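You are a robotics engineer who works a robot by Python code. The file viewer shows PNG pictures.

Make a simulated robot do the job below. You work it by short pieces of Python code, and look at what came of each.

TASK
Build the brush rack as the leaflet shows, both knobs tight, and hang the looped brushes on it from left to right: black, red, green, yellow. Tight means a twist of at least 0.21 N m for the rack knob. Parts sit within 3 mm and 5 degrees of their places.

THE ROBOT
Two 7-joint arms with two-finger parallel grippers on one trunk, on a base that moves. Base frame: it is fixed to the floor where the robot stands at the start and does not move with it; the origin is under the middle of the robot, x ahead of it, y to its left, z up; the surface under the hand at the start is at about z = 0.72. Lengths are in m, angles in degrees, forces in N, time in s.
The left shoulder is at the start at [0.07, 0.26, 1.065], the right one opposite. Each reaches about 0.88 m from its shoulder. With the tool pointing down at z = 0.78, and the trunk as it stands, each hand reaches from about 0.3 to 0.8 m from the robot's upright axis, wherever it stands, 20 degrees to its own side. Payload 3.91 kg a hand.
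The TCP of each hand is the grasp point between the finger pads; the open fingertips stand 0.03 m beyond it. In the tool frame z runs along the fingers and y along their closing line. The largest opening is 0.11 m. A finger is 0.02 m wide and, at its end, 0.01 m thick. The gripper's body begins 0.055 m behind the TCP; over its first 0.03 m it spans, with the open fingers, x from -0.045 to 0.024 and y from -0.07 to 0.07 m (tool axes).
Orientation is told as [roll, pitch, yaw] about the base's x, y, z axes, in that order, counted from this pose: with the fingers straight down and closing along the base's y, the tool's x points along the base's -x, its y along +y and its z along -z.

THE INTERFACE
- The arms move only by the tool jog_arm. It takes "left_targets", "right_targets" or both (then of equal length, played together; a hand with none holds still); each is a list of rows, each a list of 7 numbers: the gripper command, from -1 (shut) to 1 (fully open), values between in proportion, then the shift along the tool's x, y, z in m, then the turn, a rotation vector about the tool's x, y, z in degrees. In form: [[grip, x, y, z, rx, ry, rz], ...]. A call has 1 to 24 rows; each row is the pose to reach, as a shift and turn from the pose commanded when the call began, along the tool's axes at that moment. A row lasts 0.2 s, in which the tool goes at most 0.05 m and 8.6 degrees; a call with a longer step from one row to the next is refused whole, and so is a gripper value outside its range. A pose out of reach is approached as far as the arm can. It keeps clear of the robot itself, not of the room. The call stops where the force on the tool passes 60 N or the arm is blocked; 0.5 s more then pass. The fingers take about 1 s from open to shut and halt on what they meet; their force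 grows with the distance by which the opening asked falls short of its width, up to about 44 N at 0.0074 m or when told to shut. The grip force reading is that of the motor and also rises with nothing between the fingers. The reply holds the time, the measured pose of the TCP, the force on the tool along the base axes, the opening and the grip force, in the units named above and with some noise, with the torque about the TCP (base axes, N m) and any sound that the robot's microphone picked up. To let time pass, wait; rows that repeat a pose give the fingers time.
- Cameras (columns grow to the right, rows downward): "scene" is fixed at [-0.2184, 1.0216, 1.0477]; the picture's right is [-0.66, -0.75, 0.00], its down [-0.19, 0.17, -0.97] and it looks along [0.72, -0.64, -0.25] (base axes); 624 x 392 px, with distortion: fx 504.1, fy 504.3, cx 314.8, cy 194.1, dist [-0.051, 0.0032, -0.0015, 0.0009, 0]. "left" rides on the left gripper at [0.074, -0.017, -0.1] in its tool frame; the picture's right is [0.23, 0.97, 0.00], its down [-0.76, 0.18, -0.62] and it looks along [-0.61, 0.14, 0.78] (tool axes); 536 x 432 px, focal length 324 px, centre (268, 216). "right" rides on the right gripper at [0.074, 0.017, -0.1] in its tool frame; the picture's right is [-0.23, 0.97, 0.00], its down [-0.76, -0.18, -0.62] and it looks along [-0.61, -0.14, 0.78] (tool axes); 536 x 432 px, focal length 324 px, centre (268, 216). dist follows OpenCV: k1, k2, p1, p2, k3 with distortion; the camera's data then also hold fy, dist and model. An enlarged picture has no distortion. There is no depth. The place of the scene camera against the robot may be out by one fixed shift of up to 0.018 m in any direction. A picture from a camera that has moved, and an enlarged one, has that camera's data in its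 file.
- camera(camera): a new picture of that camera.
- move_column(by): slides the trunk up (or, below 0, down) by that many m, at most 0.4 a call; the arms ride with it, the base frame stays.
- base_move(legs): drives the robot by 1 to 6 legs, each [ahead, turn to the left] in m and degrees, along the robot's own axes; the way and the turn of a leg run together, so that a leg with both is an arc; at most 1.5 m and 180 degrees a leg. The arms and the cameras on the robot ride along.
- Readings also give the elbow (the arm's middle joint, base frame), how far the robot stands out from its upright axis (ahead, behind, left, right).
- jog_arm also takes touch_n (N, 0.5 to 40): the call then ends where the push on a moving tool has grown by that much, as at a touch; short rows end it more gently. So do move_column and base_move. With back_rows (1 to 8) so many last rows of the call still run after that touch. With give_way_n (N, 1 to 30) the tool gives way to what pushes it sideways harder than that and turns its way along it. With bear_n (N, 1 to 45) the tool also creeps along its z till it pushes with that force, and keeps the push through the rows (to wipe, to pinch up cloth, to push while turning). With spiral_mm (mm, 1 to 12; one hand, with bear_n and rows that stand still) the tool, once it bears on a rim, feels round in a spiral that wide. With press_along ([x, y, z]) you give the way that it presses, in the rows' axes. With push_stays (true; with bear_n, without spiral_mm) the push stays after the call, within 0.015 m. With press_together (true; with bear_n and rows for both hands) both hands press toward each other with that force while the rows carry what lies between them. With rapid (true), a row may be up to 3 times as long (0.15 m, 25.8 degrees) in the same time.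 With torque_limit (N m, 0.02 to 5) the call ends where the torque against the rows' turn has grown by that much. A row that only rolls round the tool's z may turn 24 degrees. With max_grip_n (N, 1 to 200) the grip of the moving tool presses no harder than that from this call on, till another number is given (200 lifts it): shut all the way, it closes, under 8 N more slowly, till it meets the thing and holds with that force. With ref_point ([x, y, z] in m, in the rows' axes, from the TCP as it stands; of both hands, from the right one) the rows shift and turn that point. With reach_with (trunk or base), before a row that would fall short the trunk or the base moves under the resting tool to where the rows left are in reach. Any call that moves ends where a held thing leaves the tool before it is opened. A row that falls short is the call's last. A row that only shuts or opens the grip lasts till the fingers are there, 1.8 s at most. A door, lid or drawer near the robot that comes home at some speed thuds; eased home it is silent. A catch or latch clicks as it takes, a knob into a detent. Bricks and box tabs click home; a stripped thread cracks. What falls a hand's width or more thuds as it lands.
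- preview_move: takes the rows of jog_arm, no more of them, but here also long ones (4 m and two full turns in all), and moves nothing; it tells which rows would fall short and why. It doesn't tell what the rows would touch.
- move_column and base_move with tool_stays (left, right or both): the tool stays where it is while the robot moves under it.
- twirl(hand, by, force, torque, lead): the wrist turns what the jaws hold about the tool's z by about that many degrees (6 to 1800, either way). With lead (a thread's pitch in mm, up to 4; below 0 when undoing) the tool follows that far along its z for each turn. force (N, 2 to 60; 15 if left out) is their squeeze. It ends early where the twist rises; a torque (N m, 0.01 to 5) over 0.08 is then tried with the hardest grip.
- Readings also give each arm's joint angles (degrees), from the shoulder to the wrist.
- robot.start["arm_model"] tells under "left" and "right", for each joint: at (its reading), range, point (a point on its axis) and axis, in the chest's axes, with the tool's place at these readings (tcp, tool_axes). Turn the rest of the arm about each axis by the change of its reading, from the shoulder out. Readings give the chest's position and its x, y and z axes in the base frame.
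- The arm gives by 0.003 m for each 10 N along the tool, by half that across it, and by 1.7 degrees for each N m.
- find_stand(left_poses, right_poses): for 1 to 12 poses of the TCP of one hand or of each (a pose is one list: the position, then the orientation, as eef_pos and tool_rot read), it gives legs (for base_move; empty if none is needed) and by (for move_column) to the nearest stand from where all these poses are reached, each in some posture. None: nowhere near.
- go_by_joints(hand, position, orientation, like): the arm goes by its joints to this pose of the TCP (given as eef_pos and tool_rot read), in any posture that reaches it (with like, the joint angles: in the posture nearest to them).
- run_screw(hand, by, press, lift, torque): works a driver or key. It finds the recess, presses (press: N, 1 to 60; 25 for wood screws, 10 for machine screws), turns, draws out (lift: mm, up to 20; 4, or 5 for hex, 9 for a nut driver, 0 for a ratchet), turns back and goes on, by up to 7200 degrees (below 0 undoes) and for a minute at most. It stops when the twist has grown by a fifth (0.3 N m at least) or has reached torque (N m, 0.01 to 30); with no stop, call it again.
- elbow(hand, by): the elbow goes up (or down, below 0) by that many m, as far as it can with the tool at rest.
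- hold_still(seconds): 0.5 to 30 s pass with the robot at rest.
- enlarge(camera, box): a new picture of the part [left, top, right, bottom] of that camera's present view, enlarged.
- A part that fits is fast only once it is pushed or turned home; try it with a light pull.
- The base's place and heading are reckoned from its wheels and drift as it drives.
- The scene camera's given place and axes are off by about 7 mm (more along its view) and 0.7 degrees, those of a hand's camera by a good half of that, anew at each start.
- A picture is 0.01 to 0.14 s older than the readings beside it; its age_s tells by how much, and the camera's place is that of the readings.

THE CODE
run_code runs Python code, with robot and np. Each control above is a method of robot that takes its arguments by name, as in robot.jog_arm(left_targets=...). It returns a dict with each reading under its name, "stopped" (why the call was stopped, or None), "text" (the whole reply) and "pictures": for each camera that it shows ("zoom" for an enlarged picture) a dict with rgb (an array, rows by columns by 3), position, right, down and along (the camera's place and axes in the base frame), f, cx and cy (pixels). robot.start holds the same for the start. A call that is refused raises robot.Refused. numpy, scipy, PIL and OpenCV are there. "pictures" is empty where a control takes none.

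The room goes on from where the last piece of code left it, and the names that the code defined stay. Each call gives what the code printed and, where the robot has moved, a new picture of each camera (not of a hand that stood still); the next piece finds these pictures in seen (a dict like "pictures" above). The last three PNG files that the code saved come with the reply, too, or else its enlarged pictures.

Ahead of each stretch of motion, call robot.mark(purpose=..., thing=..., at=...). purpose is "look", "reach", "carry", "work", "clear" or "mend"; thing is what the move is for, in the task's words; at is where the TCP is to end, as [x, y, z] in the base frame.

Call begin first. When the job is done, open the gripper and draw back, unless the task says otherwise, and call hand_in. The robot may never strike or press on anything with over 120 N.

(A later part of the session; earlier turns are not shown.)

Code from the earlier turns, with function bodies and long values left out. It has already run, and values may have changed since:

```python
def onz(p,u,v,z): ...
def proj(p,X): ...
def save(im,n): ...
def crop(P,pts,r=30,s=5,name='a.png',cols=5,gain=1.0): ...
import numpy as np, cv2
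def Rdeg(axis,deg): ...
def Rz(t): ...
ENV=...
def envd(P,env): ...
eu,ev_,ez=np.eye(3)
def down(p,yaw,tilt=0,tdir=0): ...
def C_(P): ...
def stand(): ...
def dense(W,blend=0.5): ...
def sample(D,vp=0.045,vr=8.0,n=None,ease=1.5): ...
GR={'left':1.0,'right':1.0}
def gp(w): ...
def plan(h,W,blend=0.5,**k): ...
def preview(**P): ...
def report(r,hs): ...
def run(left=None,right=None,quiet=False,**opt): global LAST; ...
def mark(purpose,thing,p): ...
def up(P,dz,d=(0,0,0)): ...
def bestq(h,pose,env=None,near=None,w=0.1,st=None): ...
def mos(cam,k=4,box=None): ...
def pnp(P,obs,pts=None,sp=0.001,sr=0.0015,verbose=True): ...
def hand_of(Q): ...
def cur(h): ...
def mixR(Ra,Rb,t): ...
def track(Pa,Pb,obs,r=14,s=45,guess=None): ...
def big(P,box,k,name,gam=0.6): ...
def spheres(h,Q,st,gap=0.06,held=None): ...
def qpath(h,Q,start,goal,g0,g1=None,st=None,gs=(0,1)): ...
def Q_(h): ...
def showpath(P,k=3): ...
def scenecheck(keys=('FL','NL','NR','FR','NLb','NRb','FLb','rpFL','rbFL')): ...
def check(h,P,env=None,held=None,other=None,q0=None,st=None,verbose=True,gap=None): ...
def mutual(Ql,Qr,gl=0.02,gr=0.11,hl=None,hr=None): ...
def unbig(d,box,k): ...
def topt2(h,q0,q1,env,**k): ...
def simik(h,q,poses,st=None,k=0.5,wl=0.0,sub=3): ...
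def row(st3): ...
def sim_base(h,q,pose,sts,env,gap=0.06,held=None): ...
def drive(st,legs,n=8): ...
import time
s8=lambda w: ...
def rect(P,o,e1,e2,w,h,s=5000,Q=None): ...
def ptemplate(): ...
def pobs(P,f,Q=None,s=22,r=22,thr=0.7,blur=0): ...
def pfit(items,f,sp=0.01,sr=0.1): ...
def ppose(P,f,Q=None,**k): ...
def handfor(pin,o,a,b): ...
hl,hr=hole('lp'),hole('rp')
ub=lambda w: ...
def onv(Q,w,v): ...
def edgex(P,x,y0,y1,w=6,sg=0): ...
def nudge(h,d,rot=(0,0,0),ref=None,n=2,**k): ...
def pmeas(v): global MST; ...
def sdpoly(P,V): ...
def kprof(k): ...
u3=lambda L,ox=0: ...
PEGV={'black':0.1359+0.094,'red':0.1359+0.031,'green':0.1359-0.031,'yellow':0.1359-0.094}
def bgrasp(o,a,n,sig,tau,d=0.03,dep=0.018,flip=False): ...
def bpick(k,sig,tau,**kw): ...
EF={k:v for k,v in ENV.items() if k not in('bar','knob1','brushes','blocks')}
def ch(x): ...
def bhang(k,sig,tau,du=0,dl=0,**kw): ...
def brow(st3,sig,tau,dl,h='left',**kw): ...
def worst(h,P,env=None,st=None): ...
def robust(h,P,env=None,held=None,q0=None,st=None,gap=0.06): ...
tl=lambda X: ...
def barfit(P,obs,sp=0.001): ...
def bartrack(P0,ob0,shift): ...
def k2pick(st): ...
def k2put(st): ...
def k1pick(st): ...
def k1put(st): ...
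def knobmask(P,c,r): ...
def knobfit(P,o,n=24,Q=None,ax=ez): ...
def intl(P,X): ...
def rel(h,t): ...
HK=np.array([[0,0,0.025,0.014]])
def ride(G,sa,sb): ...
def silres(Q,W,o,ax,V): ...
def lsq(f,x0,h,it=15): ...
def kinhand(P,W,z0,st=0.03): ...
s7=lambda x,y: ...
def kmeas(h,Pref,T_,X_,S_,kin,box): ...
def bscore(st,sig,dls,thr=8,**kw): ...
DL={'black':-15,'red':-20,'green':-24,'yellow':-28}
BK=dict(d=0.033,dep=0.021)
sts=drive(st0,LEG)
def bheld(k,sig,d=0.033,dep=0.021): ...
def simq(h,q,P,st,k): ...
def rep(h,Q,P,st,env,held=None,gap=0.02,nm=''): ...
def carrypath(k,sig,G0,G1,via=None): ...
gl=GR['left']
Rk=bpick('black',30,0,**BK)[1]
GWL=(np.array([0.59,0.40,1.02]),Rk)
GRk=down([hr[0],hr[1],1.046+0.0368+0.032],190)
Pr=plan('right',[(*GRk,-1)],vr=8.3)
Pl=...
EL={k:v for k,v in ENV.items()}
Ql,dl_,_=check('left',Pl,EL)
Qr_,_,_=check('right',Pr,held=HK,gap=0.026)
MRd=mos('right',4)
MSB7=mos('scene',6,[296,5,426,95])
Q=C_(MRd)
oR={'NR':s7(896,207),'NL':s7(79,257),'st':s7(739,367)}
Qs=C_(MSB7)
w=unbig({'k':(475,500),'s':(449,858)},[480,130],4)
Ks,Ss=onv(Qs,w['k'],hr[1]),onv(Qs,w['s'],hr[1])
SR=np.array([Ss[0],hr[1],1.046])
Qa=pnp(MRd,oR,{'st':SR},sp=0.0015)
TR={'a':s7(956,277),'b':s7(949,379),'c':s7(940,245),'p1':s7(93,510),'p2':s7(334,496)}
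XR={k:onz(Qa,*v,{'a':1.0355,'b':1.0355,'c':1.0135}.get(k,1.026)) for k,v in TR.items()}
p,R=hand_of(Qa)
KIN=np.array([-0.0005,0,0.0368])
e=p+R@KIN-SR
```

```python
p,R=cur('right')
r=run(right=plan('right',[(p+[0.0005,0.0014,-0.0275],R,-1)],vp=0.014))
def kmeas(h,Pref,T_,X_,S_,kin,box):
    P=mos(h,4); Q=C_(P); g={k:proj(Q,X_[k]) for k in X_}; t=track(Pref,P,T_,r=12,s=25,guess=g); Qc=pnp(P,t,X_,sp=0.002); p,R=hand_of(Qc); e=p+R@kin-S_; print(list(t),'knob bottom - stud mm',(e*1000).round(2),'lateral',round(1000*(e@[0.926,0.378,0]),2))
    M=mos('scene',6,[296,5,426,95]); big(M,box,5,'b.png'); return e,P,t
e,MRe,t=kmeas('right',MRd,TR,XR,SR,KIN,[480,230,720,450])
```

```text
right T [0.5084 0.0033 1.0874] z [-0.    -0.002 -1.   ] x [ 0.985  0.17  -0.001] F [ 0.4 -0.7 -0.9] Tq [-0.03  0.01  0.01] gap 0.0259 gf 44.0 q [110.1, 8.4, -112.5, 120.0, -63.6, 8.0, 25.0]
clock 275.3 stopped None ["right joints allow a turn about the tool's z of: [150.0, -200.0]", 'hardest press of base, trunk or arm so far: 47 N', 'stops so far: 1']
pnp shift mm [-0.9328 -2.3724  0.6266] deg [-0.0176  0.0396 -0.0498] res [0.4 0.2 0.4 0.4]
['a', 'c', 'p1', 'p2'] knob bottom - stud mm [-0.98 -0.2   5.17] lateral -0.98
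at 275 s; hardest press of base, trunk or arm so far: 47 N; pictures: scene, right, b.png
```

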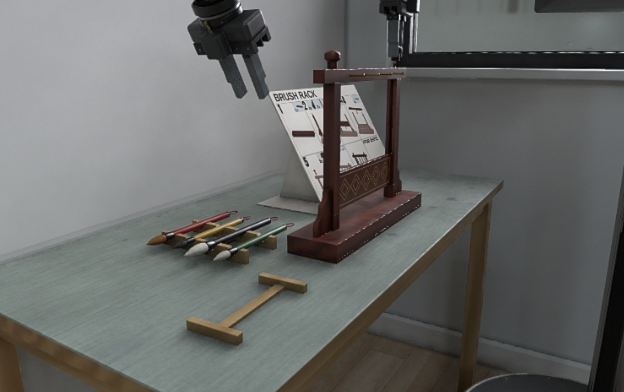

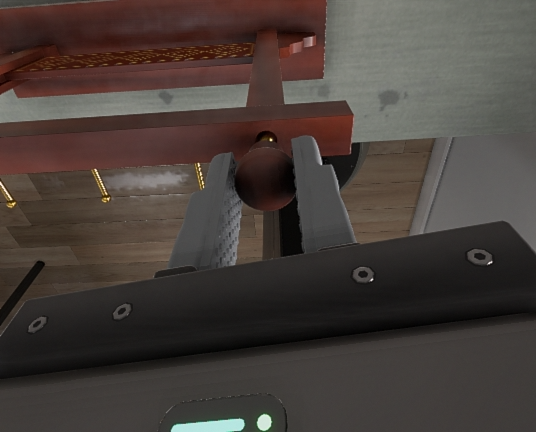

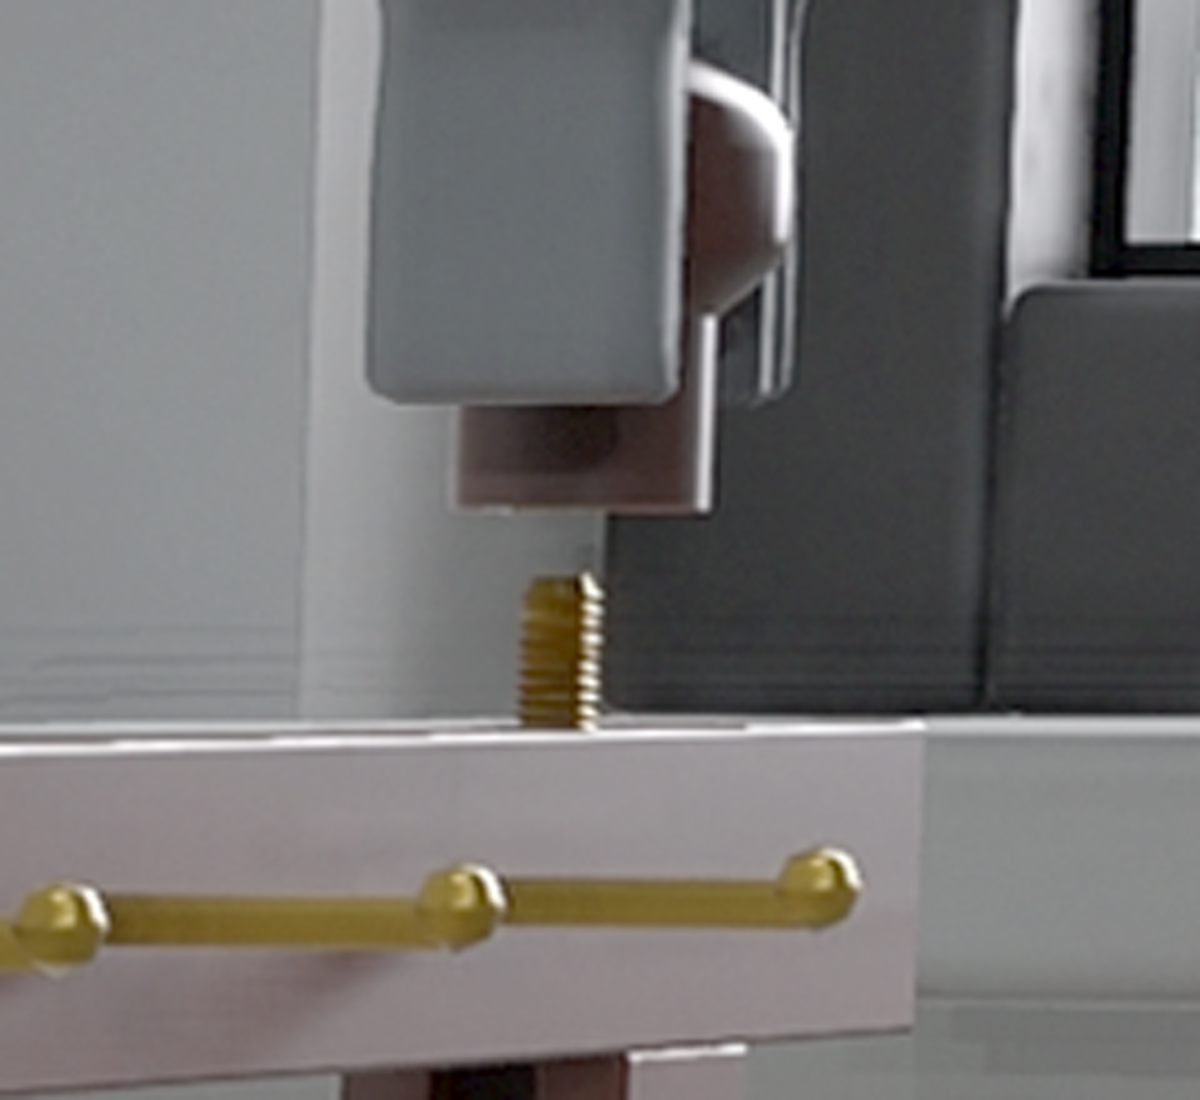

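```python
nudge('right',[0.0013,0.0002,-0.003],touch_n=3)
e,MRf,t2=kmeas('right',MRe,t,{k:XR[k] for k in t},SR,KIN,[480,230,720,450])
```

```text
right T [0.5096 0.0025 1.0837] z [ 0.    -0.002 -1.   ] x [ 0.986  0.168 -0.   ] F [-0.5  0.  -0.9] Tq [0.01 0.03 0.  ] gap 0.0259 gf 44.3 q [109.6, 8.4, -112.8, 119.6, -63.6, 7.6, 24.5]
clock 276.0 stopped None ["right joints allow a turn about the tool's z of: [150.0, -200.0]", 'hardest press of base, trunk or arm so far: 47 N', 'stops so far: 1']
pnp shift mm [-0.2317 -1.6141 -0.2651] deg [-0.0058  0.0491 -0.0502] res [0.2 0.1 0.6 0.7]
['a', 'c', 'p1', 'p2'] knob bottom - stud mm [0.11 0.08 1.25] lateral 0.13
at 276 s; hardest press of base, trunk or arm so far: 47 N; pictures: scene, right, b.png
```

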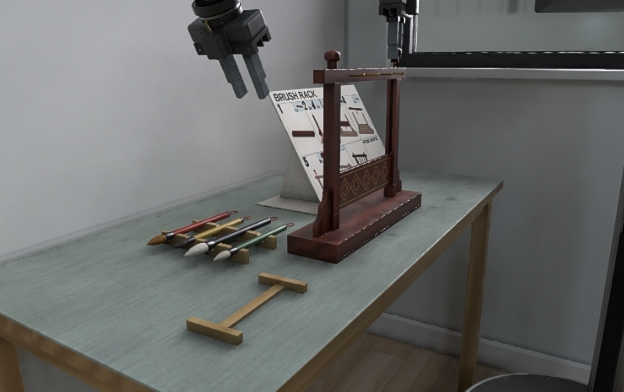

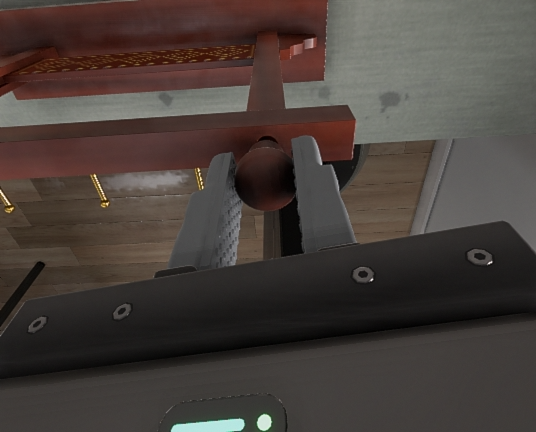

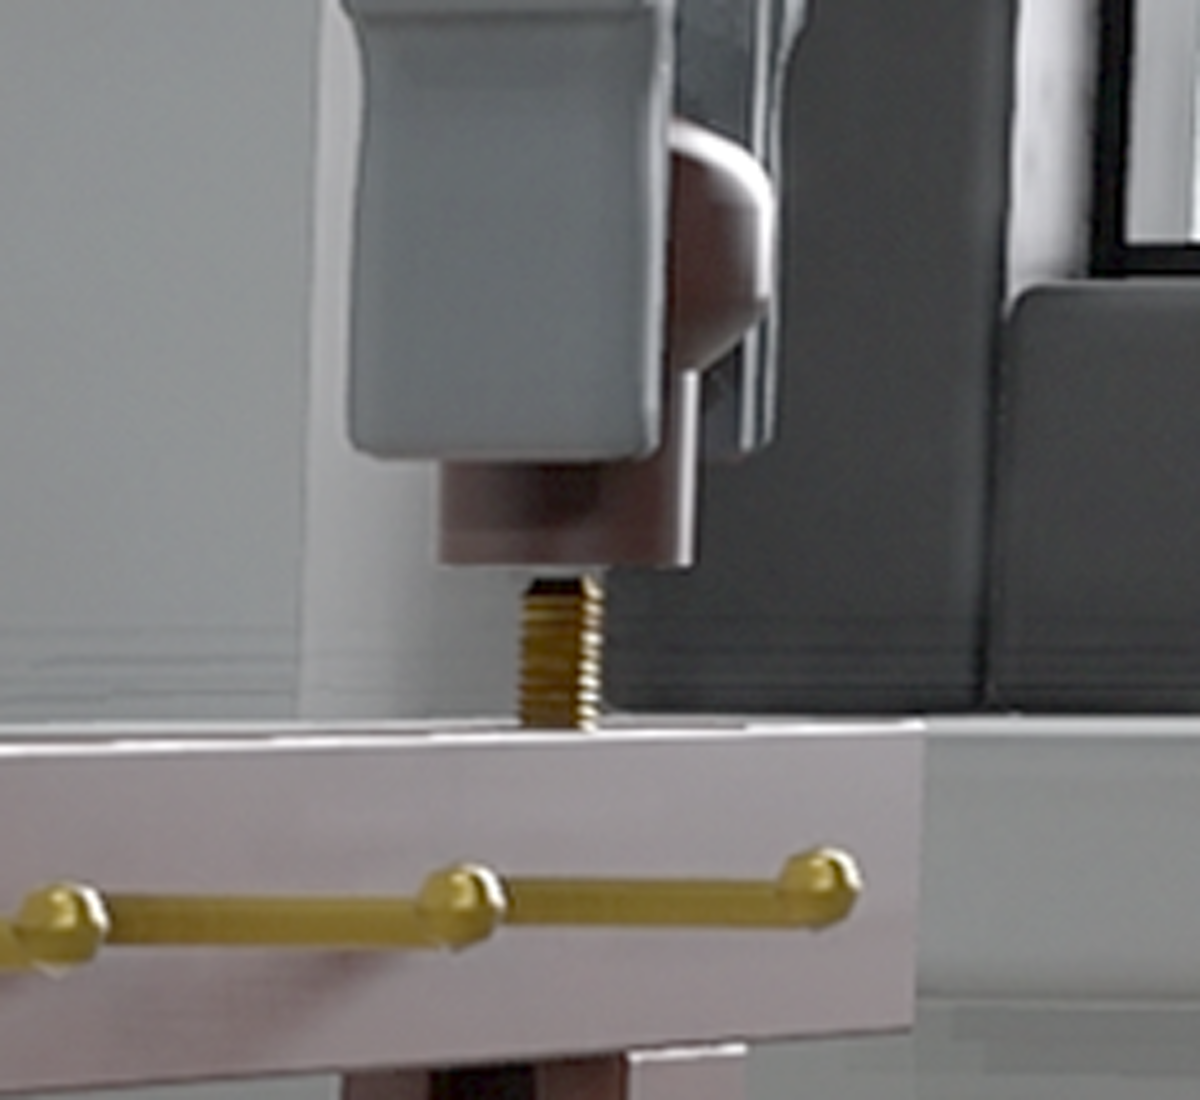

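```python
p,R=cur('right')
r=run(right=[(p+[0.0001,0,-z],R,-1) for z in np.arange(0.0015,0.0111,0.0012)],touch_n=3); dz=(p-cur('right')[0])[2]; print('sank',dz)
if r['stopped'] and dz>0.0055:
    mark('work','right knob',[hr[0],hr[1],1.0725])
    r=robot.twirl(hand='right',by=1800,force=15,torque=0.3,lead=1.0); LAST=r; GR['right']=gp(r['right_finger_gap']); report(r,['right'])
M=mos('scene',6,[296,5,426,95]); big(M,[480,230,720,450],4,'b.png'); PK=mos('right',5,[196,110,336,240]); save((255*(PK['rgb']/255)**0.6).astype(np.uint8),'a.png')
```

```text
right T [0.5102 0.0034 1.0771] z [ 0.001 -0.004 -1.   ] x [ 0.986  0.169 -0.   ] F [ 0.  -0.6  0. ] Tq [-0.06  0.01 -0.01] gap 0.0259 gf 43.3 q [108.8, 8.1, -113.2, 119.2, -63.6, 6.8, 24.3]
clock 277.9 stopped stopped in row 7 (right hand): the force on the tool changed by as much as was asked; the commanded pose now lies on the row's line, as far along as the tool got ["right joints allow a turn about the tool's z of: [150.0, -200.0]", 'hardest press of base, trunk or arm so far: 47 N', 'stops so far: 1', "stopped in row 7 (right hand): the force on the tool changed by as much as was asked; the commanded pose now lies on the row's line, as far along as the tool got"]
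sank 0.006571858490089344
right T [0.5081 0.0024 1.0734] z [ 0.012 -0.003 -1.   ] x [-0.508 -0.861 -0.004] F [-0.5 -0.  -0.3] Tq [0.02 0.03 0.01] gap 0.0409 gf 0.0 q [95.3, 11.0, -95.8, 118.7, -83.8, 1.7, 153.3]
clock 336.3 stopped None ['hardest press of base, trunk or arm so far: 47 N', 'stops so far: 1', 'fingers rolled: 1030.0', 'strokes: 7']
at 336 s; hardest press of base, trunk or arm so far: 47 N; pictures: scene, right, b.png, a.png
```

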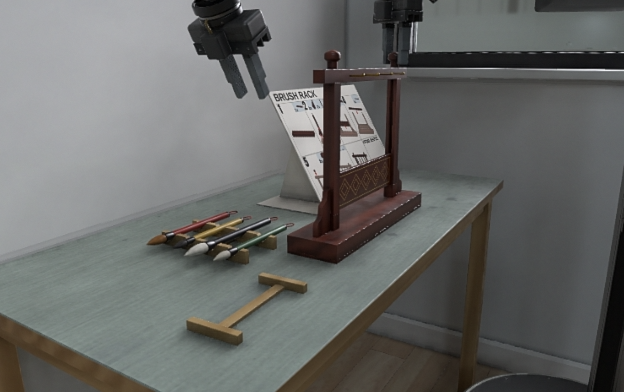

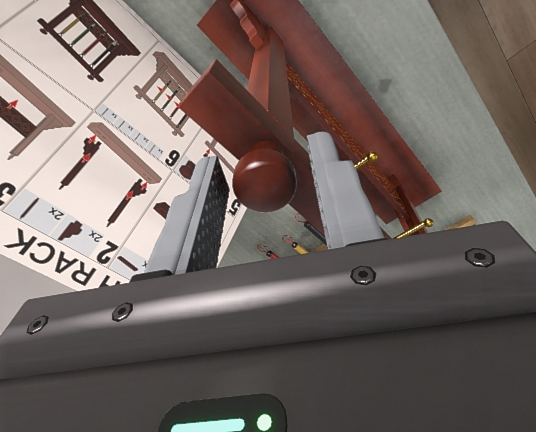

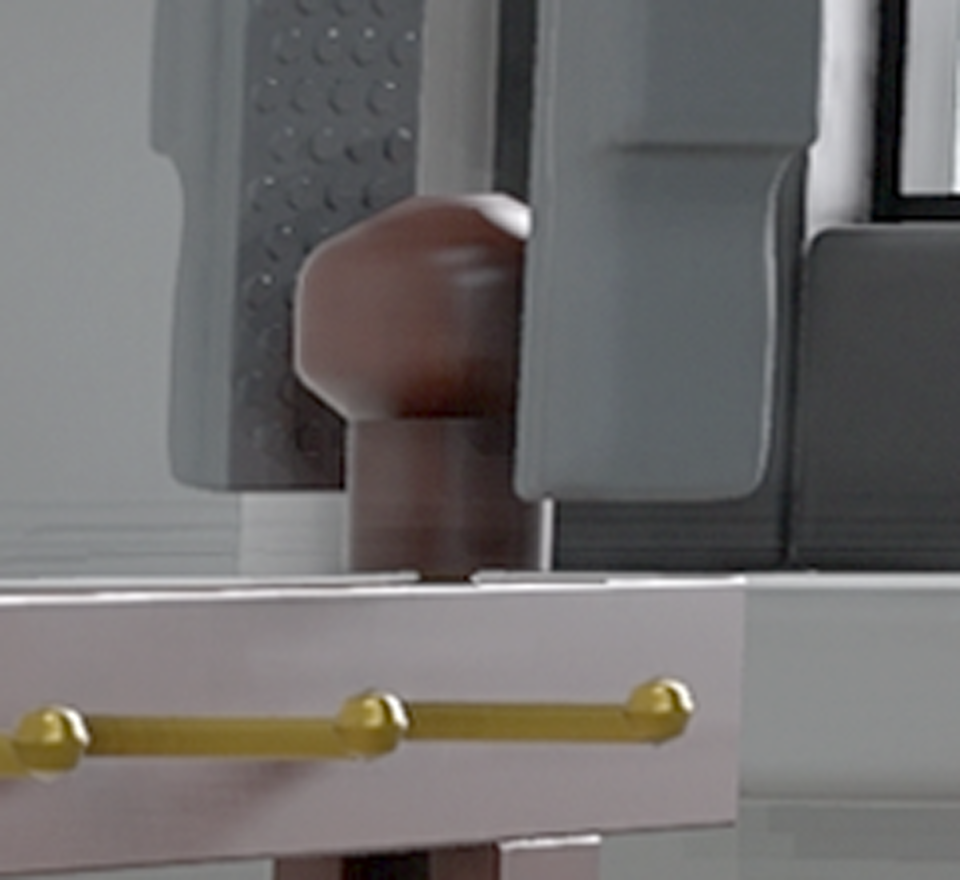

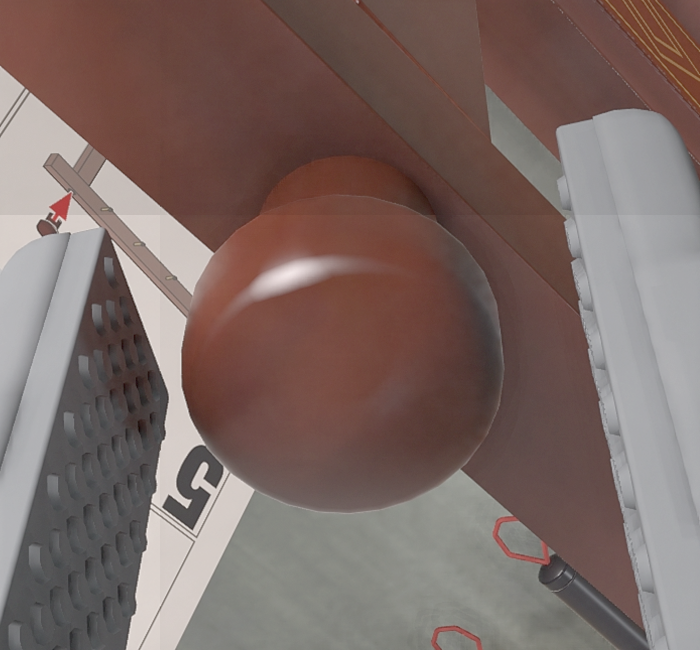

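```python
r=robot.twirl(hand='right',by=720,force=15,torque=0.3,lead=1.0); LAST=r; GR['right']=gp(r['right_finger_gap']); report(r,['right'])
M=mos('scene',6,[296,5,426,95]); big(M,[0,200,780,480],2,'b.png'); M=scenecheck()
```

```text
right T [0.5092 0.0026 1.0715] z [ 0.022  0.002 -1.   ] x [ 0.928 -0.373  0.019] F [-0.8  0.2  0.1] Tq [-0.02  0.02 -0.02] gap 0.042 gf 0.0 q [94.7, 11.0, -95.4, 118.8, -84.4, 0.7, 54.7]
clock 393.4 stopped the twist at the wrist rose to the torque asked for ['hardest press of base, trunk or arm so far: 47 N', 'stops so far: 1', 'fingers rolled: 430.0', 'strokes: 6', 'stopped: the twist at the wrist rose to the torque asked for']
{'FL': [-0.3, 0.0], 'NL': [-0.4, -0.2], 'NLb': [-0.4, -0.1], 'NRb': [0.1, 0.1], 'FLb': [-0.4, -0.2]}
at 393 s; hardest press of base, trunk or arm so far: 47 N; pictures: scene, right, b.png
```

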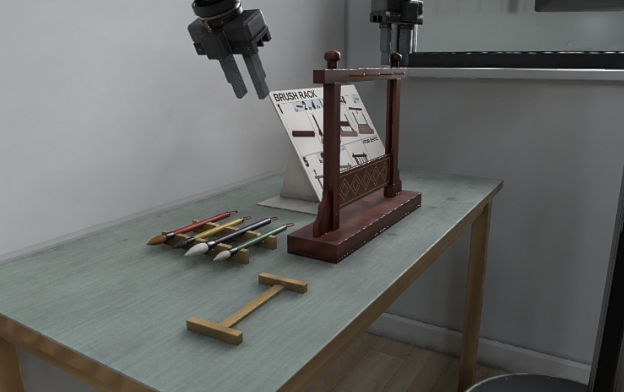

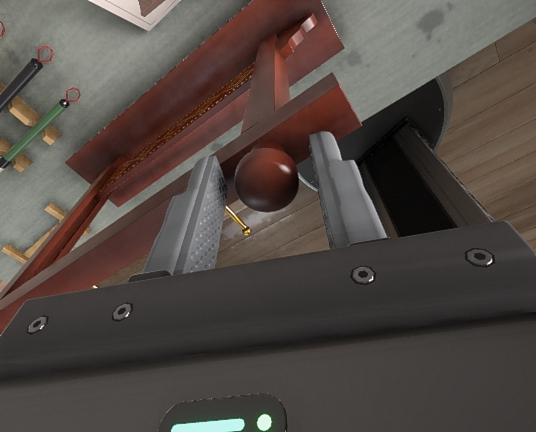

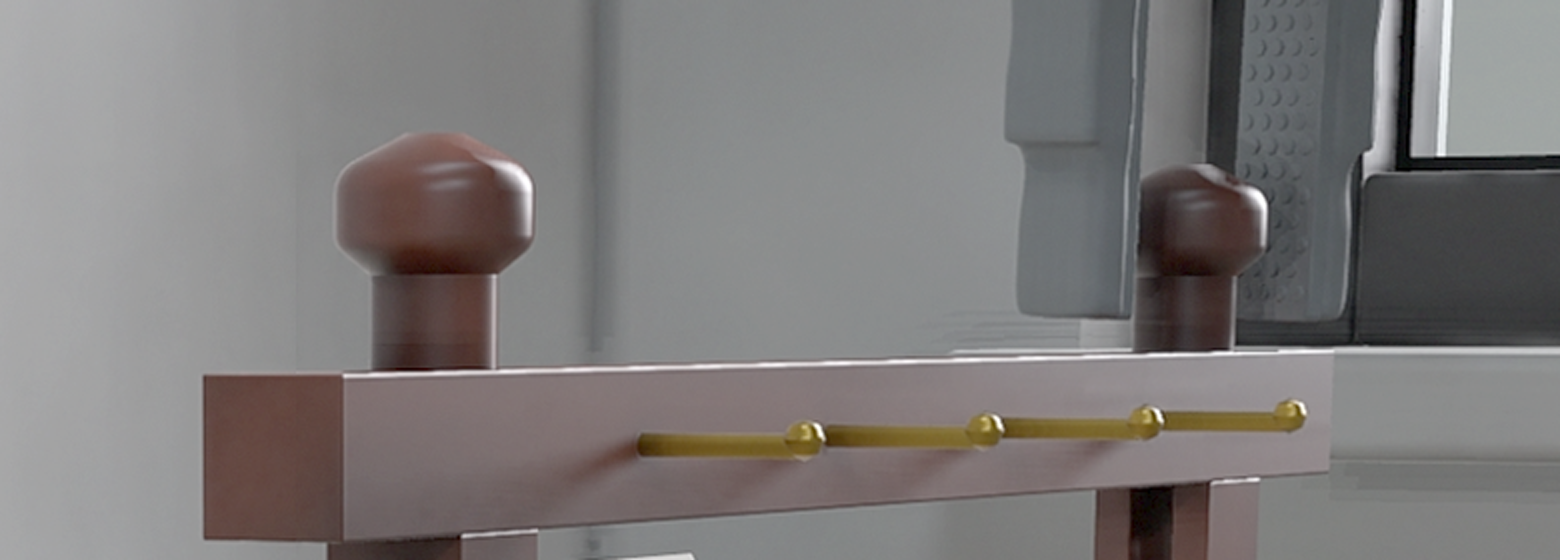

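```python
ENV['kn2']=EF['kn2']; EB2=dict(ENV)
def cyc(st,sig,DL_,ks=('black','yellow'),q=None):
    for k in ks:
        G0=up(bpick(k,sig,0,**BK),0.04); G1=bhang(k,sig,0,-0.035,DL_[k],**BK); H=bheld(k,sig)
        q0=bestq('left',G0,EF,np.array([25,60,-85,60,-25,28,-160]),0.3,st); q1=bestq('left',G1,EF,None,0.1,st)
        Q=topt2('left',q0,q1,EB2,st=st,gap=0.013,held=H,clr=0.035,wq=0.6,mar=12); P=sample(qpath('left',Q,G0,G1,-1,st=st))
        Qs_=simq('left',q0,P,st,0.05); rep('left',Qs_,P,st,EB2,H,nm=k+' %d'%len(P)); Qb_=simq('left',Qs_[-1],P[::-1],st,0.05); rep('left',Qb_,P[::-1],st,EB2,nm='back')
    return P
t=time.time()
for st in((0.184,-0.069,-20.7,0.30),(0.184,-0.069,-20.7,0.27),(0.19,-0.10,-14,0.29)):
    print(st); P=cyc(st,30,DL)
showpath(P,2); print(time.time()-t)
```

```text
(0.184, -0.069, -20.7, 0.3)
topt cost 194.3  min clr(mid) -0.014  margin 7  len 1.42 rot 273
  black 41 end [-52, 4, 4, 92, 37, 77, -142] mg [6, 18, 8, 52, 9, 15, 3] err 0.000 arm 72 hand 10 rest -13 body 27 maxstep 35.0
  back     end [6, 69, -50, 77, -35, 20, -167] mg [3, 18, 97, 51, 2, 2, 3] err 0.000 arm 53 hand 10 rest -5 body 27 maxstep 43.0
topt cost 492.0  min clr(mid) -0.046  margin 7  len 2.44 rot 406
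  yellow 64 end [-35, 18, -47, 93, 65, 63, -154] mg [9, 3, 6, 49, 1, 40, 12] err 0.003 arm 2 hand -45 rest -4 body 20 maxstep 60.0
  back     end [28, 68, -77, 66, -32, 28, -164] mg [9, 9, 2, 49, 1, 40, 6] err 0.000 arm 0 hand -45 rest 12 body 20 maxstep 50.0
(0.184, -0.069, -20.7, 0.27)
topt cost 17.0  min clr(mid) 0.033  margin 11  len 0.47 rot 134
  black 20 end [-51, 17, -18, 94, 76, 66, -125] mg [13, 40, 29, 50, 2, 32, 18] err 0.000 arm 111 hand 52 rest 22 body 115 maxstep 41.0
  back     end [5, 74, -49, 83, -34, 19, -161] mg [12, 40, 95, 50, 5, 33, 11] err 0.000 arm 109 hand 52 rest 38 body 115 maxstep 20.0
topt cost 233.4  min clr(mid) -0.007  margin 6  len 1.58 rot 262
  yellow 43 end [-39, 21, -46, 102, 56, 60, -163] mg [6, 41, 22, 42, 9, 14, 3] err 0.000 arm 51 hand -2 rest -9 body 29 maxstep 29.0
  back     end [55, 72, -118, 74, -10, 32, -147] mg [7, 41, 2, 42, 2, 2, 9] err 0.002 arm 23 hand -2 rest -9 body 29 maxstep 36.0
(0.19, -0.1, -14, 0.29)
topt cost 177.3  min clr(mid) -0.014  margin 8  len 1.69 rot 263
  black 46 end [-50, 13, -3, 93, 46, 72, -136] mg [8, 25, 25, 44, 12, 14, 3] err 0.000 arm 45 hand -16 rest -13 body 33 maxstep 25.0
  back     end [51, 68, -111, 76, -17, 28, -154] mg [8, 25, 20, 44, 2, 4, 10] err 0.000 arm 19 hand -16 rest 7 body 31 maxstep 59.0
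topt cost 197.4  min clr(mid) -0.019  margin 10  len 1.68 rot 254
  yellow 43 end [-32, 25, -53, 96, 65, 59, -154] mg [10, 42, 24, 45, 6, 15, 5] err 0.000 arm 34 hand -17 rest -19 body 61 maxstep 22.0
  back     end [60, 60, -126, 61, -10, 40, -147] mg [11, 41, 0, 24, 0, 12, 9] err 0.120 arm 23 hand -17 rest 0 body 61 maxstep 55.0
[0.714 0.32  0.805] z [-0.02 -0.53 -0.85] x [-0.02 -0.85  0.53] -1.0
[0.739 0.342 0.878] z [ 0.01 -0.66 -0.75] x [-0.17 -0.74  0.65] -1.0
[0.76  0.375 0.958] z [ 0.16 -0.74 -0.65] x [-0.31 -0.67  0.68] -1.0
[0.771 0.402 1.036] z [ 0.34 -0.79 -0.52] x [-0.46 -0.62  0.64] -1.0
[0.773 0.422 1.11 ] z [ 0.48 -0.8  -0.35] x [-0.59 -0.59  0.54] -1.0
[0.77  0.434 1.187] z [ 0.57 -0.8  -0.18] x [-0.71 -0.59  0.38] -1.0
[0.765 0.427 1.262] z [ 0.55 -0.84 -0.04] x [-0.82 -0.55  0.17] -1.0
[0.772 0.38  1.296] z [ 0.39 -0.92  0.01] x [-0.92 -0.39 -0.02] -1.0
[0.776 0.313 1.255] z [ 0.15 -0.99  0.05] x [-0.98 -0.16 -0.1 ] -1.0
[0.757 0.272 1.179] z [ 0.02 -0.99  0.12] x [-0.99 -0.03 -0.09] -1.0
[0.719 0.25  1.101] z [-0.01 -0.98  0.21] x [-1.   -0.   -0.06] -1.0
[0.665 0.24  1.031] z [ 0.02 -0.96  0.27] x [-1.   -0.02  0.01] -1.0
[0.599 0.236 0.971] z [ 0.1  -0.94  0.32] x [-0.99 -0.07  0.09] -1.0
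[0.523 0.234 0.925] z [ 0.2  -0.92  0.33] x [-0.97 -0.15  0.19] -1.0
[0.439 0.232 0.894] z [ 0.32 -0.9   0.31] x [-0.93 -0.23  0.3 ] -1.0
[0.351 0.227 0.881] z [ 0.43 -0.86  0.27] x [-0.86 -0.31  0.41] -1.0
[0.264 0.212 0.887] z [ 0.56 -0.8   0.22] x [-0.75 -0.37  0.54] -1.0
[0.23  0.17  0.912] z [ 0.66 -0.7   0.28] x [-0.63 -0.31  0.71] -1.0
[0.267 0.123 0.931] z [ 0.69 -0.61  0.39] x [-0.56 -0.11  0.82] -1.0
[0.318 0.077 0.95 ] z [ 0.7  -0.56  0.45] x [-0.46  0.13  0.88] -1.0
[0.392 0.038 0.968] z [ 0.72 -0.52  0.47] x [-0.36  0.3   0.88] -1.0
[0.432 0.05  0.964] z [ 0.76 -0.41  0.5 ] x [-0.44  0.23  0.87] -1.0
[0.432 0.05  0.964] z [ 0.76 -0.41  0.5 ] x [-0.44  0.23  0.87] -1.0
31.795708656311035
at 393 s; hardest press of base, trunk or arm so far: 47 N; pictures: none, as the robot has not moved
```

```python
def bR(th,dl,sig=30):
    """th: brush raised from lying (0) to hanging (90), turning about U; dl: yaw after that"""
    return Rz(np.radians(dl))@Rdeg(eu,-th)@bpick('black',sig,0,**BK)[1]
print(bR(90,75)[:,2].round(2),bhang('black',30,0,0,-15)[1][:,2].round(2))
def carrypath(G0,G1,x,sig=30):
    th1,y1,th2,y2,th3,y3,v1,v2,u3=x
    return [(*G0,-1),(G0[0]+[0,0.01,0.075],G0[1],-1),(np.array([0.60,v1,0.93]),bR(th1,y1,sig),-1),(np.array([0.47,v2,0.98]),bR(th2,y2,sig),-1),(np.array([u3,max(G1[0][1]+0.06,0.22),0.975]),bR(th3,y3,sig),-1),(*G1,-1)]
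def cyc2(st,x,sig=30,DL_=DL,kk=0.05,q=None,vp=0.042,vr=7.5):
    q=np.array([43,64,-118,70,0,25,-143.]) if q is None else q; ks=list(PEGV)
    for i,k in enumerate(ks):
        G0=bpick(k,sig,0,**BK); G1=bhang(k,sig,0,-0.03,DL_[k],**BK); P=sample(dense(carrypath(G0,G1,x,sig)),vp,vr); Q=simq('left',q,P,st,kk); rep('left',Q,P,st,EB2,bheld(k,sig),nm=k[0]+' %d'%len(P)); q=Q[-1]
        if i<3:
            P=sample(dense(carrypath(bpick(ks[i+1],sig,0,**BK),G1,x,sig)[::-1]),vp,vr); Q=simq('left',q,P,st,kk); rep('left',Q,P,st,EB2,nm='back'); q=Q[-1]
for x in((40,8,78,30,90,50,0.38,0.40,0.41),(50,0,88,20,90,45,0.38,0.39,0.41)):
    print(x); cyc2((0.184,-0.069,-20.7,0.30),x)
```

```text
[ 0.84 -0.22  0.5 ] [ 0.84 -0.22  0.5 ]
(40, 8, 78, 30, 90, 50, 0.38, 0.4, 0.41)
  b 21     end [-46, 13, -15, 85, 79, 69, -117] mg [18, 36, 28, 49, 3, 11, 26] err 0.000 arm 94 hand 64 rest 19 body 111 maxstep 33.0
  back     end [46, 53, -116, 44, -5, 43, -141] mg [17, 36, 28, 42, 6, 11, 29] err 0.000 arm 88 hand 51 rest 31 body 121 maxstep 25.0
  r 21     end [-42, 18, -32, 88, 81, 65, -127] mg [17, 41, 28, 46, 2, 13, 29] err 0.000 arm 105 hand 64 rest 16 body 80 maxstep 24.0
  back     end [25, 69, -96, 76, -7, 22, -153] mg [17, 42, 51, 54, 3, 14, 19] err 0.000 arm 80 hand 31 rest 29 body 92 maxstep 24.0
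  g 21     end [-38, 20, -44, 90, 79, 62, -139] mg [17, 43, 51, 51, 2, 13, 19] err 0.000 arm 87 hand 31 rest 14 body 51 maxstep 25.0
  back     end [41, 61, -108, 56, -9, 36, -148] mg [17, 44, 38, 53, 4, 14, 23] err 0.000 arm 102 hand 51 rest 28 body 65 maxstep 24.0
  y 22     end [-32, 20, -54, 91, 74, 59, -150] mg [17, 43, 37, 51, 3, 14, 22] err 0.000 arm 114 hand 65 rest 12 body 28 maxstep 26.0
(50, 0, 88, 20, 90, 45, 0.38, 0.39, 0.41)
  b 22     end [-50, 7, -3, 90, 53, 74, -133] mg [14, 30, 28, 50, 31, 3, 25] err 0.000 arm 94 hand 65 rest 16 body 88 maxstep 26.0
  back     end [49, 51, -135, 42, 17, 42, -121] mg [14, 31, 3, 40, 23, 2, 41] err 0.000 arm 88 hand 51 rest 32 body 93 maxstep 32.0
  r 22     end [-48, 12, -18, 92, 57, 71, -140] mg [14, 35, 4, 45, 27, 3, 32] err 0.000 arm 107 hand 64 rest 14 body 88 maxstep 25.0
  back     end [47, 65, -134, 76, 14, 21, -139] mg [14, 36, 9, 49, 26, 3, 28] err 0.000 arm 80 hand 31 rest 26 body 100 maxstep 31.0
  g 22     end [-43, 16, -33, 93, 62, 67, -147] mg [15, 39, 11, 48, 22, 3, 25] err 0.000 arm 88 hand 31 rest 16 body 57 maxstep 32.0
  back     end [50, 57, -136, 55, 16, 35, -128] mg [15, 41, 4, 46, 16, 2, 27] err 0.000 arm 105 hand 51 rest 26 body 73 maxstep 35.0
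  y 23     end [-38, 17, -41, 94, 56, 64, -158] mg [15, 40, 5, 49, 28, 3, 14] err 0.000 arm 116 hand 61 rest 12 body 35 maxstep 26.0
at 393 s; hardest press of base, trunk or arm so far: 47 N; pictures: none, as the robot has not moved
```

```python
XC=(45,4,83,25,90,47,0.38,0.395,0.41)
for st in((0.184,-0.069,-20.7,0.27),(0.17,-0.09,-18,0.27),(0.17,-0.09,-18,0.30),(0.16,-0.075,-22,0.29)):
    print(st); cyc2(st,XC)
p,R=cur('right'); Pr=plan('right',[(p+[0,0,0.065],R,GR['right'])]); qR=simik('right',Q_('right'),Pr,None,0.05,0)[-1]; print(qR.round())
st0=stand()
for LEG in([[0.012,-39],[0.088,3]],[[0.0,-48],[0.097,0],[0,15]],[[0.005,-44],[0.078,7]]):
    sts=drive(st0,LEG,5); print(LEG,np.round(sts[-1],3),[int(1000*(envd(spheres('right',qR[None],s,0.042)[0][0],ENV)-spheres('right',qR[None],s,0.042)[1]).min()) for s in sts])
```

```text
(0.184, -0.069, -20.7, 0.27)
  b 21     end [-51, 17, -19, 94, 76, 65, -126] mg [13, 40, 28, 50, 4, 8, 24] err 0.000 arm 98 hand 65 rest 17 body 117 maxstep 36.0
  back     end [56, 57, -134, 54, 7, 39, -130] mg [12, 41, 7, 50, 9, 9, 37] err 0.000 arm 108 hand 51 rest 30 body 128 maxstep 33.0
  r 21     end [-46, 22, -35, 97, 77, 62, -137] mg [13, 45, 8, 47, 6, 9, 35] err 0.000 arm 121 hand 64 rest 15 body 88 maxstep 32.0
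  back     end [39, 73, -114, 83, -1, 20, -148] mg [13, 47, 32, 47, 4, 9, 21] err 0.000 arm 85 hand 31 rest 26 body 100 maxstep 34.0
  g 21     end [-40, 24, -46, 100, 74, 60, -149] mg [13, 47, 33, 44, 5, 10, 21] err 0.000 arm 91 hand 31 rest 16 body 60 maxstep 34.0
  back     end [57, 62, -138, 64, 10, 33, -133] mg [13, 49, 3, 44, 4, 9, 26] err 0.000 arm 115 hand 51 rest 26 body 77 maxstep 38.0
  y 23     end [-34, 23, -55, 101, 68, 57, -159] mg [14, 46, 5, 43, 3, 10, 13] err 0.000 arm 123 hand 64 rest 12 body 36 maxstep 34.0
(0.17, -0.09, -18, 0.27)
  b 21     end [-50, 19, -14, 96, 67, 64, -129] mg [14, 42, 27, 48, 17, 9, 23] err 0.000 arm 85 hand 65 rest 17 body 148 maxstep 31.0
  back     end [55, 51, -135, 42, 10, 46, -126] mg [14, 43, 3, 40, 17, 9, 42] err 0.000 arm 68 hand 51 rest 30 body 153 maxstep 34.0
  r 21     end [-46, 23, -28, 99, 67, 62, -139] mg [14, 46, 4, 45, 17, 10, 33] err 0.000 arm 87 hand 64 rest 15 body 118 maxstep 30.0
  back     end [52, 68, -130, 77, 3, 24, -144] mg [14, 48, 15, 45, 18, 10, 23] err 0.000 arm 73 hand 31 rest 26 body 130 maxstep 34.0
  g 21     end [-40, 26, -41, 101, 66, 59, -149] mg [15, 49, 16, 43, 15, 10, 22] err 0.000 arm 80 hand 31 rest 16 body 90 maxstep 35.0
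  back     end [31, 43, -147, 2, 64, 49, -75] mg [15, 51, 0, 0, 1, 9, 26] err 0.033 arm -23 hand 43 rest 16 body 106 maxstep 44.0
  y 23     end [-43, 18, -30, 105, 33, 61, -169] mg [10, 39, 0, 0, 0, 0, 3] err 0.027 arm -17 hand 52 rest 12 body 77 maxstep 106.0
(0.17, -0.09, -18, 0.3)
  b 21     end [-48, 12, -4, 90, 54, 71, -131] mg [16, 35, 27, 50, 30, 8, 25] err 0.000 arm 80 hand 65 rest 17 body 115 maxstep 24.0
  back     end [45, 44, -130, 24, 16, 54, -120] mg [16, 36, 3, 22, 31, 7, 43] err 0.000 arm 28 hand 51 rest 30 body 120 maxstep 25.0
  r 21     end [-45, 17, -19, 92, 59, 68, -137] mg [16, 40, 3, 31, 25, 8, 35] err 0.000 arm 59 hand 64 rest 15 body 115 maxstep 25.0
  back     end [50, 62, -137, 70, 14, 26, -137] mg [17, 41, 5, 48, 26, 8, 30] err 0.000 arm 67 hand 31 rest 26 body 127 maxstep 30.0
  g 21     end [-40, 20, -33, 94, 62, 64, -145] mg [17, 43, 7, 47, 22, 8, 27] err 0.000 arm 75 hand 31 rest 16 body 85 maxstep 28.0
  back     end [31, 42, -145, 5, 57, 48, -82] mg [18, 45, 0, 0, 0, 7, 30] err 0.015 arm -16 hand 51 rest 22 body 101 maxstep 33.0
  y 23     end [-30, 23, -54, 92, 72, 58, -149] mg [21, 46, 0, 0, 0, 0, 23] err 0.014 arm -11 hand 62 rest 12 body 57 maxstep 51.0
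(0.16, -0.075, -22, 0.29)
  b 21     end [-48, 13, -10, 90, 67, 68, -126] mg [15, 36, 28, 49, 17, 7, 26] err 0.000 arm 86 hand 65 rest 17 body 117 maxstep 29.0
  back     end [47, 51, -132, 36, 17, 47, -120] mg [15, 36, 3, 34, 18, 7, 48] err 0.000 arm 59 hand 51 rest 30 body 121 maxstep 32.0
  r 21     end [-45, 17, -24, 93, 69, 65, -135] mg [15, 40, 4, 39, 15, 8, 37] err 0.000 arm 82 hand 64 rest 15 body 99 maxstep 28.0
  back     end [43, 68, -124, 74, 8, 24, -142] mg [15, 42, 21, 49, 16, 8, 26] err 0.000 arm 73 hand 31 rest 26 body 111 maxstep 31.0
  g 21     end [-40, 20, -37, 95, 69, 62, -144] mg [16, 43, 22, 47, 14, 8, 26] err 0.000 arm 80 hand 31 rest 16 body 72 maxstep 33.0
  back     end [50, 58, -136, 51, 17, 39, -125] mg [16, 45, 3, 38, 3, 7, 31] err 0.000 arm 88 hand 51 rest 26 body 87 maxstep 39.0
  y 23     end [-35, 20, -46, 97, 64, 59, -155] mg [15, 43, 4, 47, 17, 8, 17] err 0.000 arm 100 hand 64 rest 12 body 51 maxstep 28.0
[105.  12. -94. 120. -82.  11.  56.]
[[0.012, -39], [0.088, 3]] [  0.183  -0.07  -20.744   0.269] [38, 78, 119, 127, 85, 81, 77, 73, 70, 66]
[[0.0, -48], [0.097, 0], [0, 15]] [  0.172  -0.088 -17.744   0.269] [44, 96, 141, 88, 48, 38, 27, 17, 6, -3, 7, 19, 33, 48, 64]
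[[0.005, -44], [0.078, 7]] [  0.166  -0.069 -21.744   0.269] [41, 88, 137, 105, 63, 61, 60, 60, 61, 62]
at 393 s; hardest press of base, trunk or arm so far: 47 N; pictures: none, as the robot has not moved
```

```python
LEG=[[0.012,-39],[0.088,3]]
mark('clear','right knob',p+[0,0,0.065]); r=run(right=Pr)
MLa=mos('left',4); sts=drive(stand(),LEG,6); sim_base('left',Q_('left'),cur('left'),sts,ENV,0.034)
cl=[int(1000*(envd(spheres('right',Q_('right')[None],s,0.042)[0][0],ENV)-spheres('right',Q_('right')[None],s,0.042)[1]).min()) for s in sts]; print(cl)
if r['stopped'] is None and min(cl)>25:
    mark('reach','black brush',cur('left')[0])
    r=robot.base_move(legs=LEG,tool_stays='left'); LAST=r; EP=5; report(r,['left','right']); print(np.round(stand(),4))
    MLb=mos('left',4); MRb=mos('right',4)
    save(np.vstack([cv2.resize(P['rgb'],None,fx=.7,fy=.7) for P in(MLb,MRb)]),'a.png')
```

```text
right T [0.508  0.0033 1.1362] z [ 0.022  0.002 -1.   ] x [ 0.928 -0.372  0.019] F [ 0.  -0.3 -0.7] Tq [-0.    0.03 -0.01] gap 0.042 gf 0.0 q [110.6, 10.8, -101.8, 121.4, -73.4, 12.2, 57.5]
clock 394.5 stopped None ["right joints allow a turn about the tool's z of: [110.0, -230.0]", 'hardest press of base, trunk or arm so far: 47 N', 'stops so far: 1']
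left end q [  86.  112. -104.  106.  -65.   26. -165.] arm clr [238, 243, 246, 249, 252, 253, 251, 250, 249, 248, 247, 247] err 0.0 margin 7
[35, 61, 97, 133, 127, 93, 90, 86, 83, 80, 77, 74]
left T [0.5842 0.4093 1.0222] z [ 0.006 -0.498 -0.867] x [ 0.01  -0.867  0.498] F [0.4 0.8 0.8] Tq [0.01 0.01 0.01] gap 0.0336 gf 0.0 q [110.4, 115.9, -113.6, 103.2, -81.8, 19.8, -169.7]
right T [ 0.5473 -0.2787  1.1363] z [ 0.02 -0.01 -1.  ] x [ 0.544 -0.839  0.02 ] F [0.8 0.3 0. ] Tq [-0.    0.03 -0.02] gap 0.042 gf 0.1 q [109.7, 10.6, -101.8, 121.0, -73.7, 11.4, 56.9]
clock 402.9 stopped None ['hardest press of base, trunk or arm so far: 47 N', 'stops so far: 1']
[  0.1854  -0.0686 -20.2714   0.2753]
at 403 s; hardest press of base, trunk or arm so far: 47 N; pictures: scene, right, left, a.png
```

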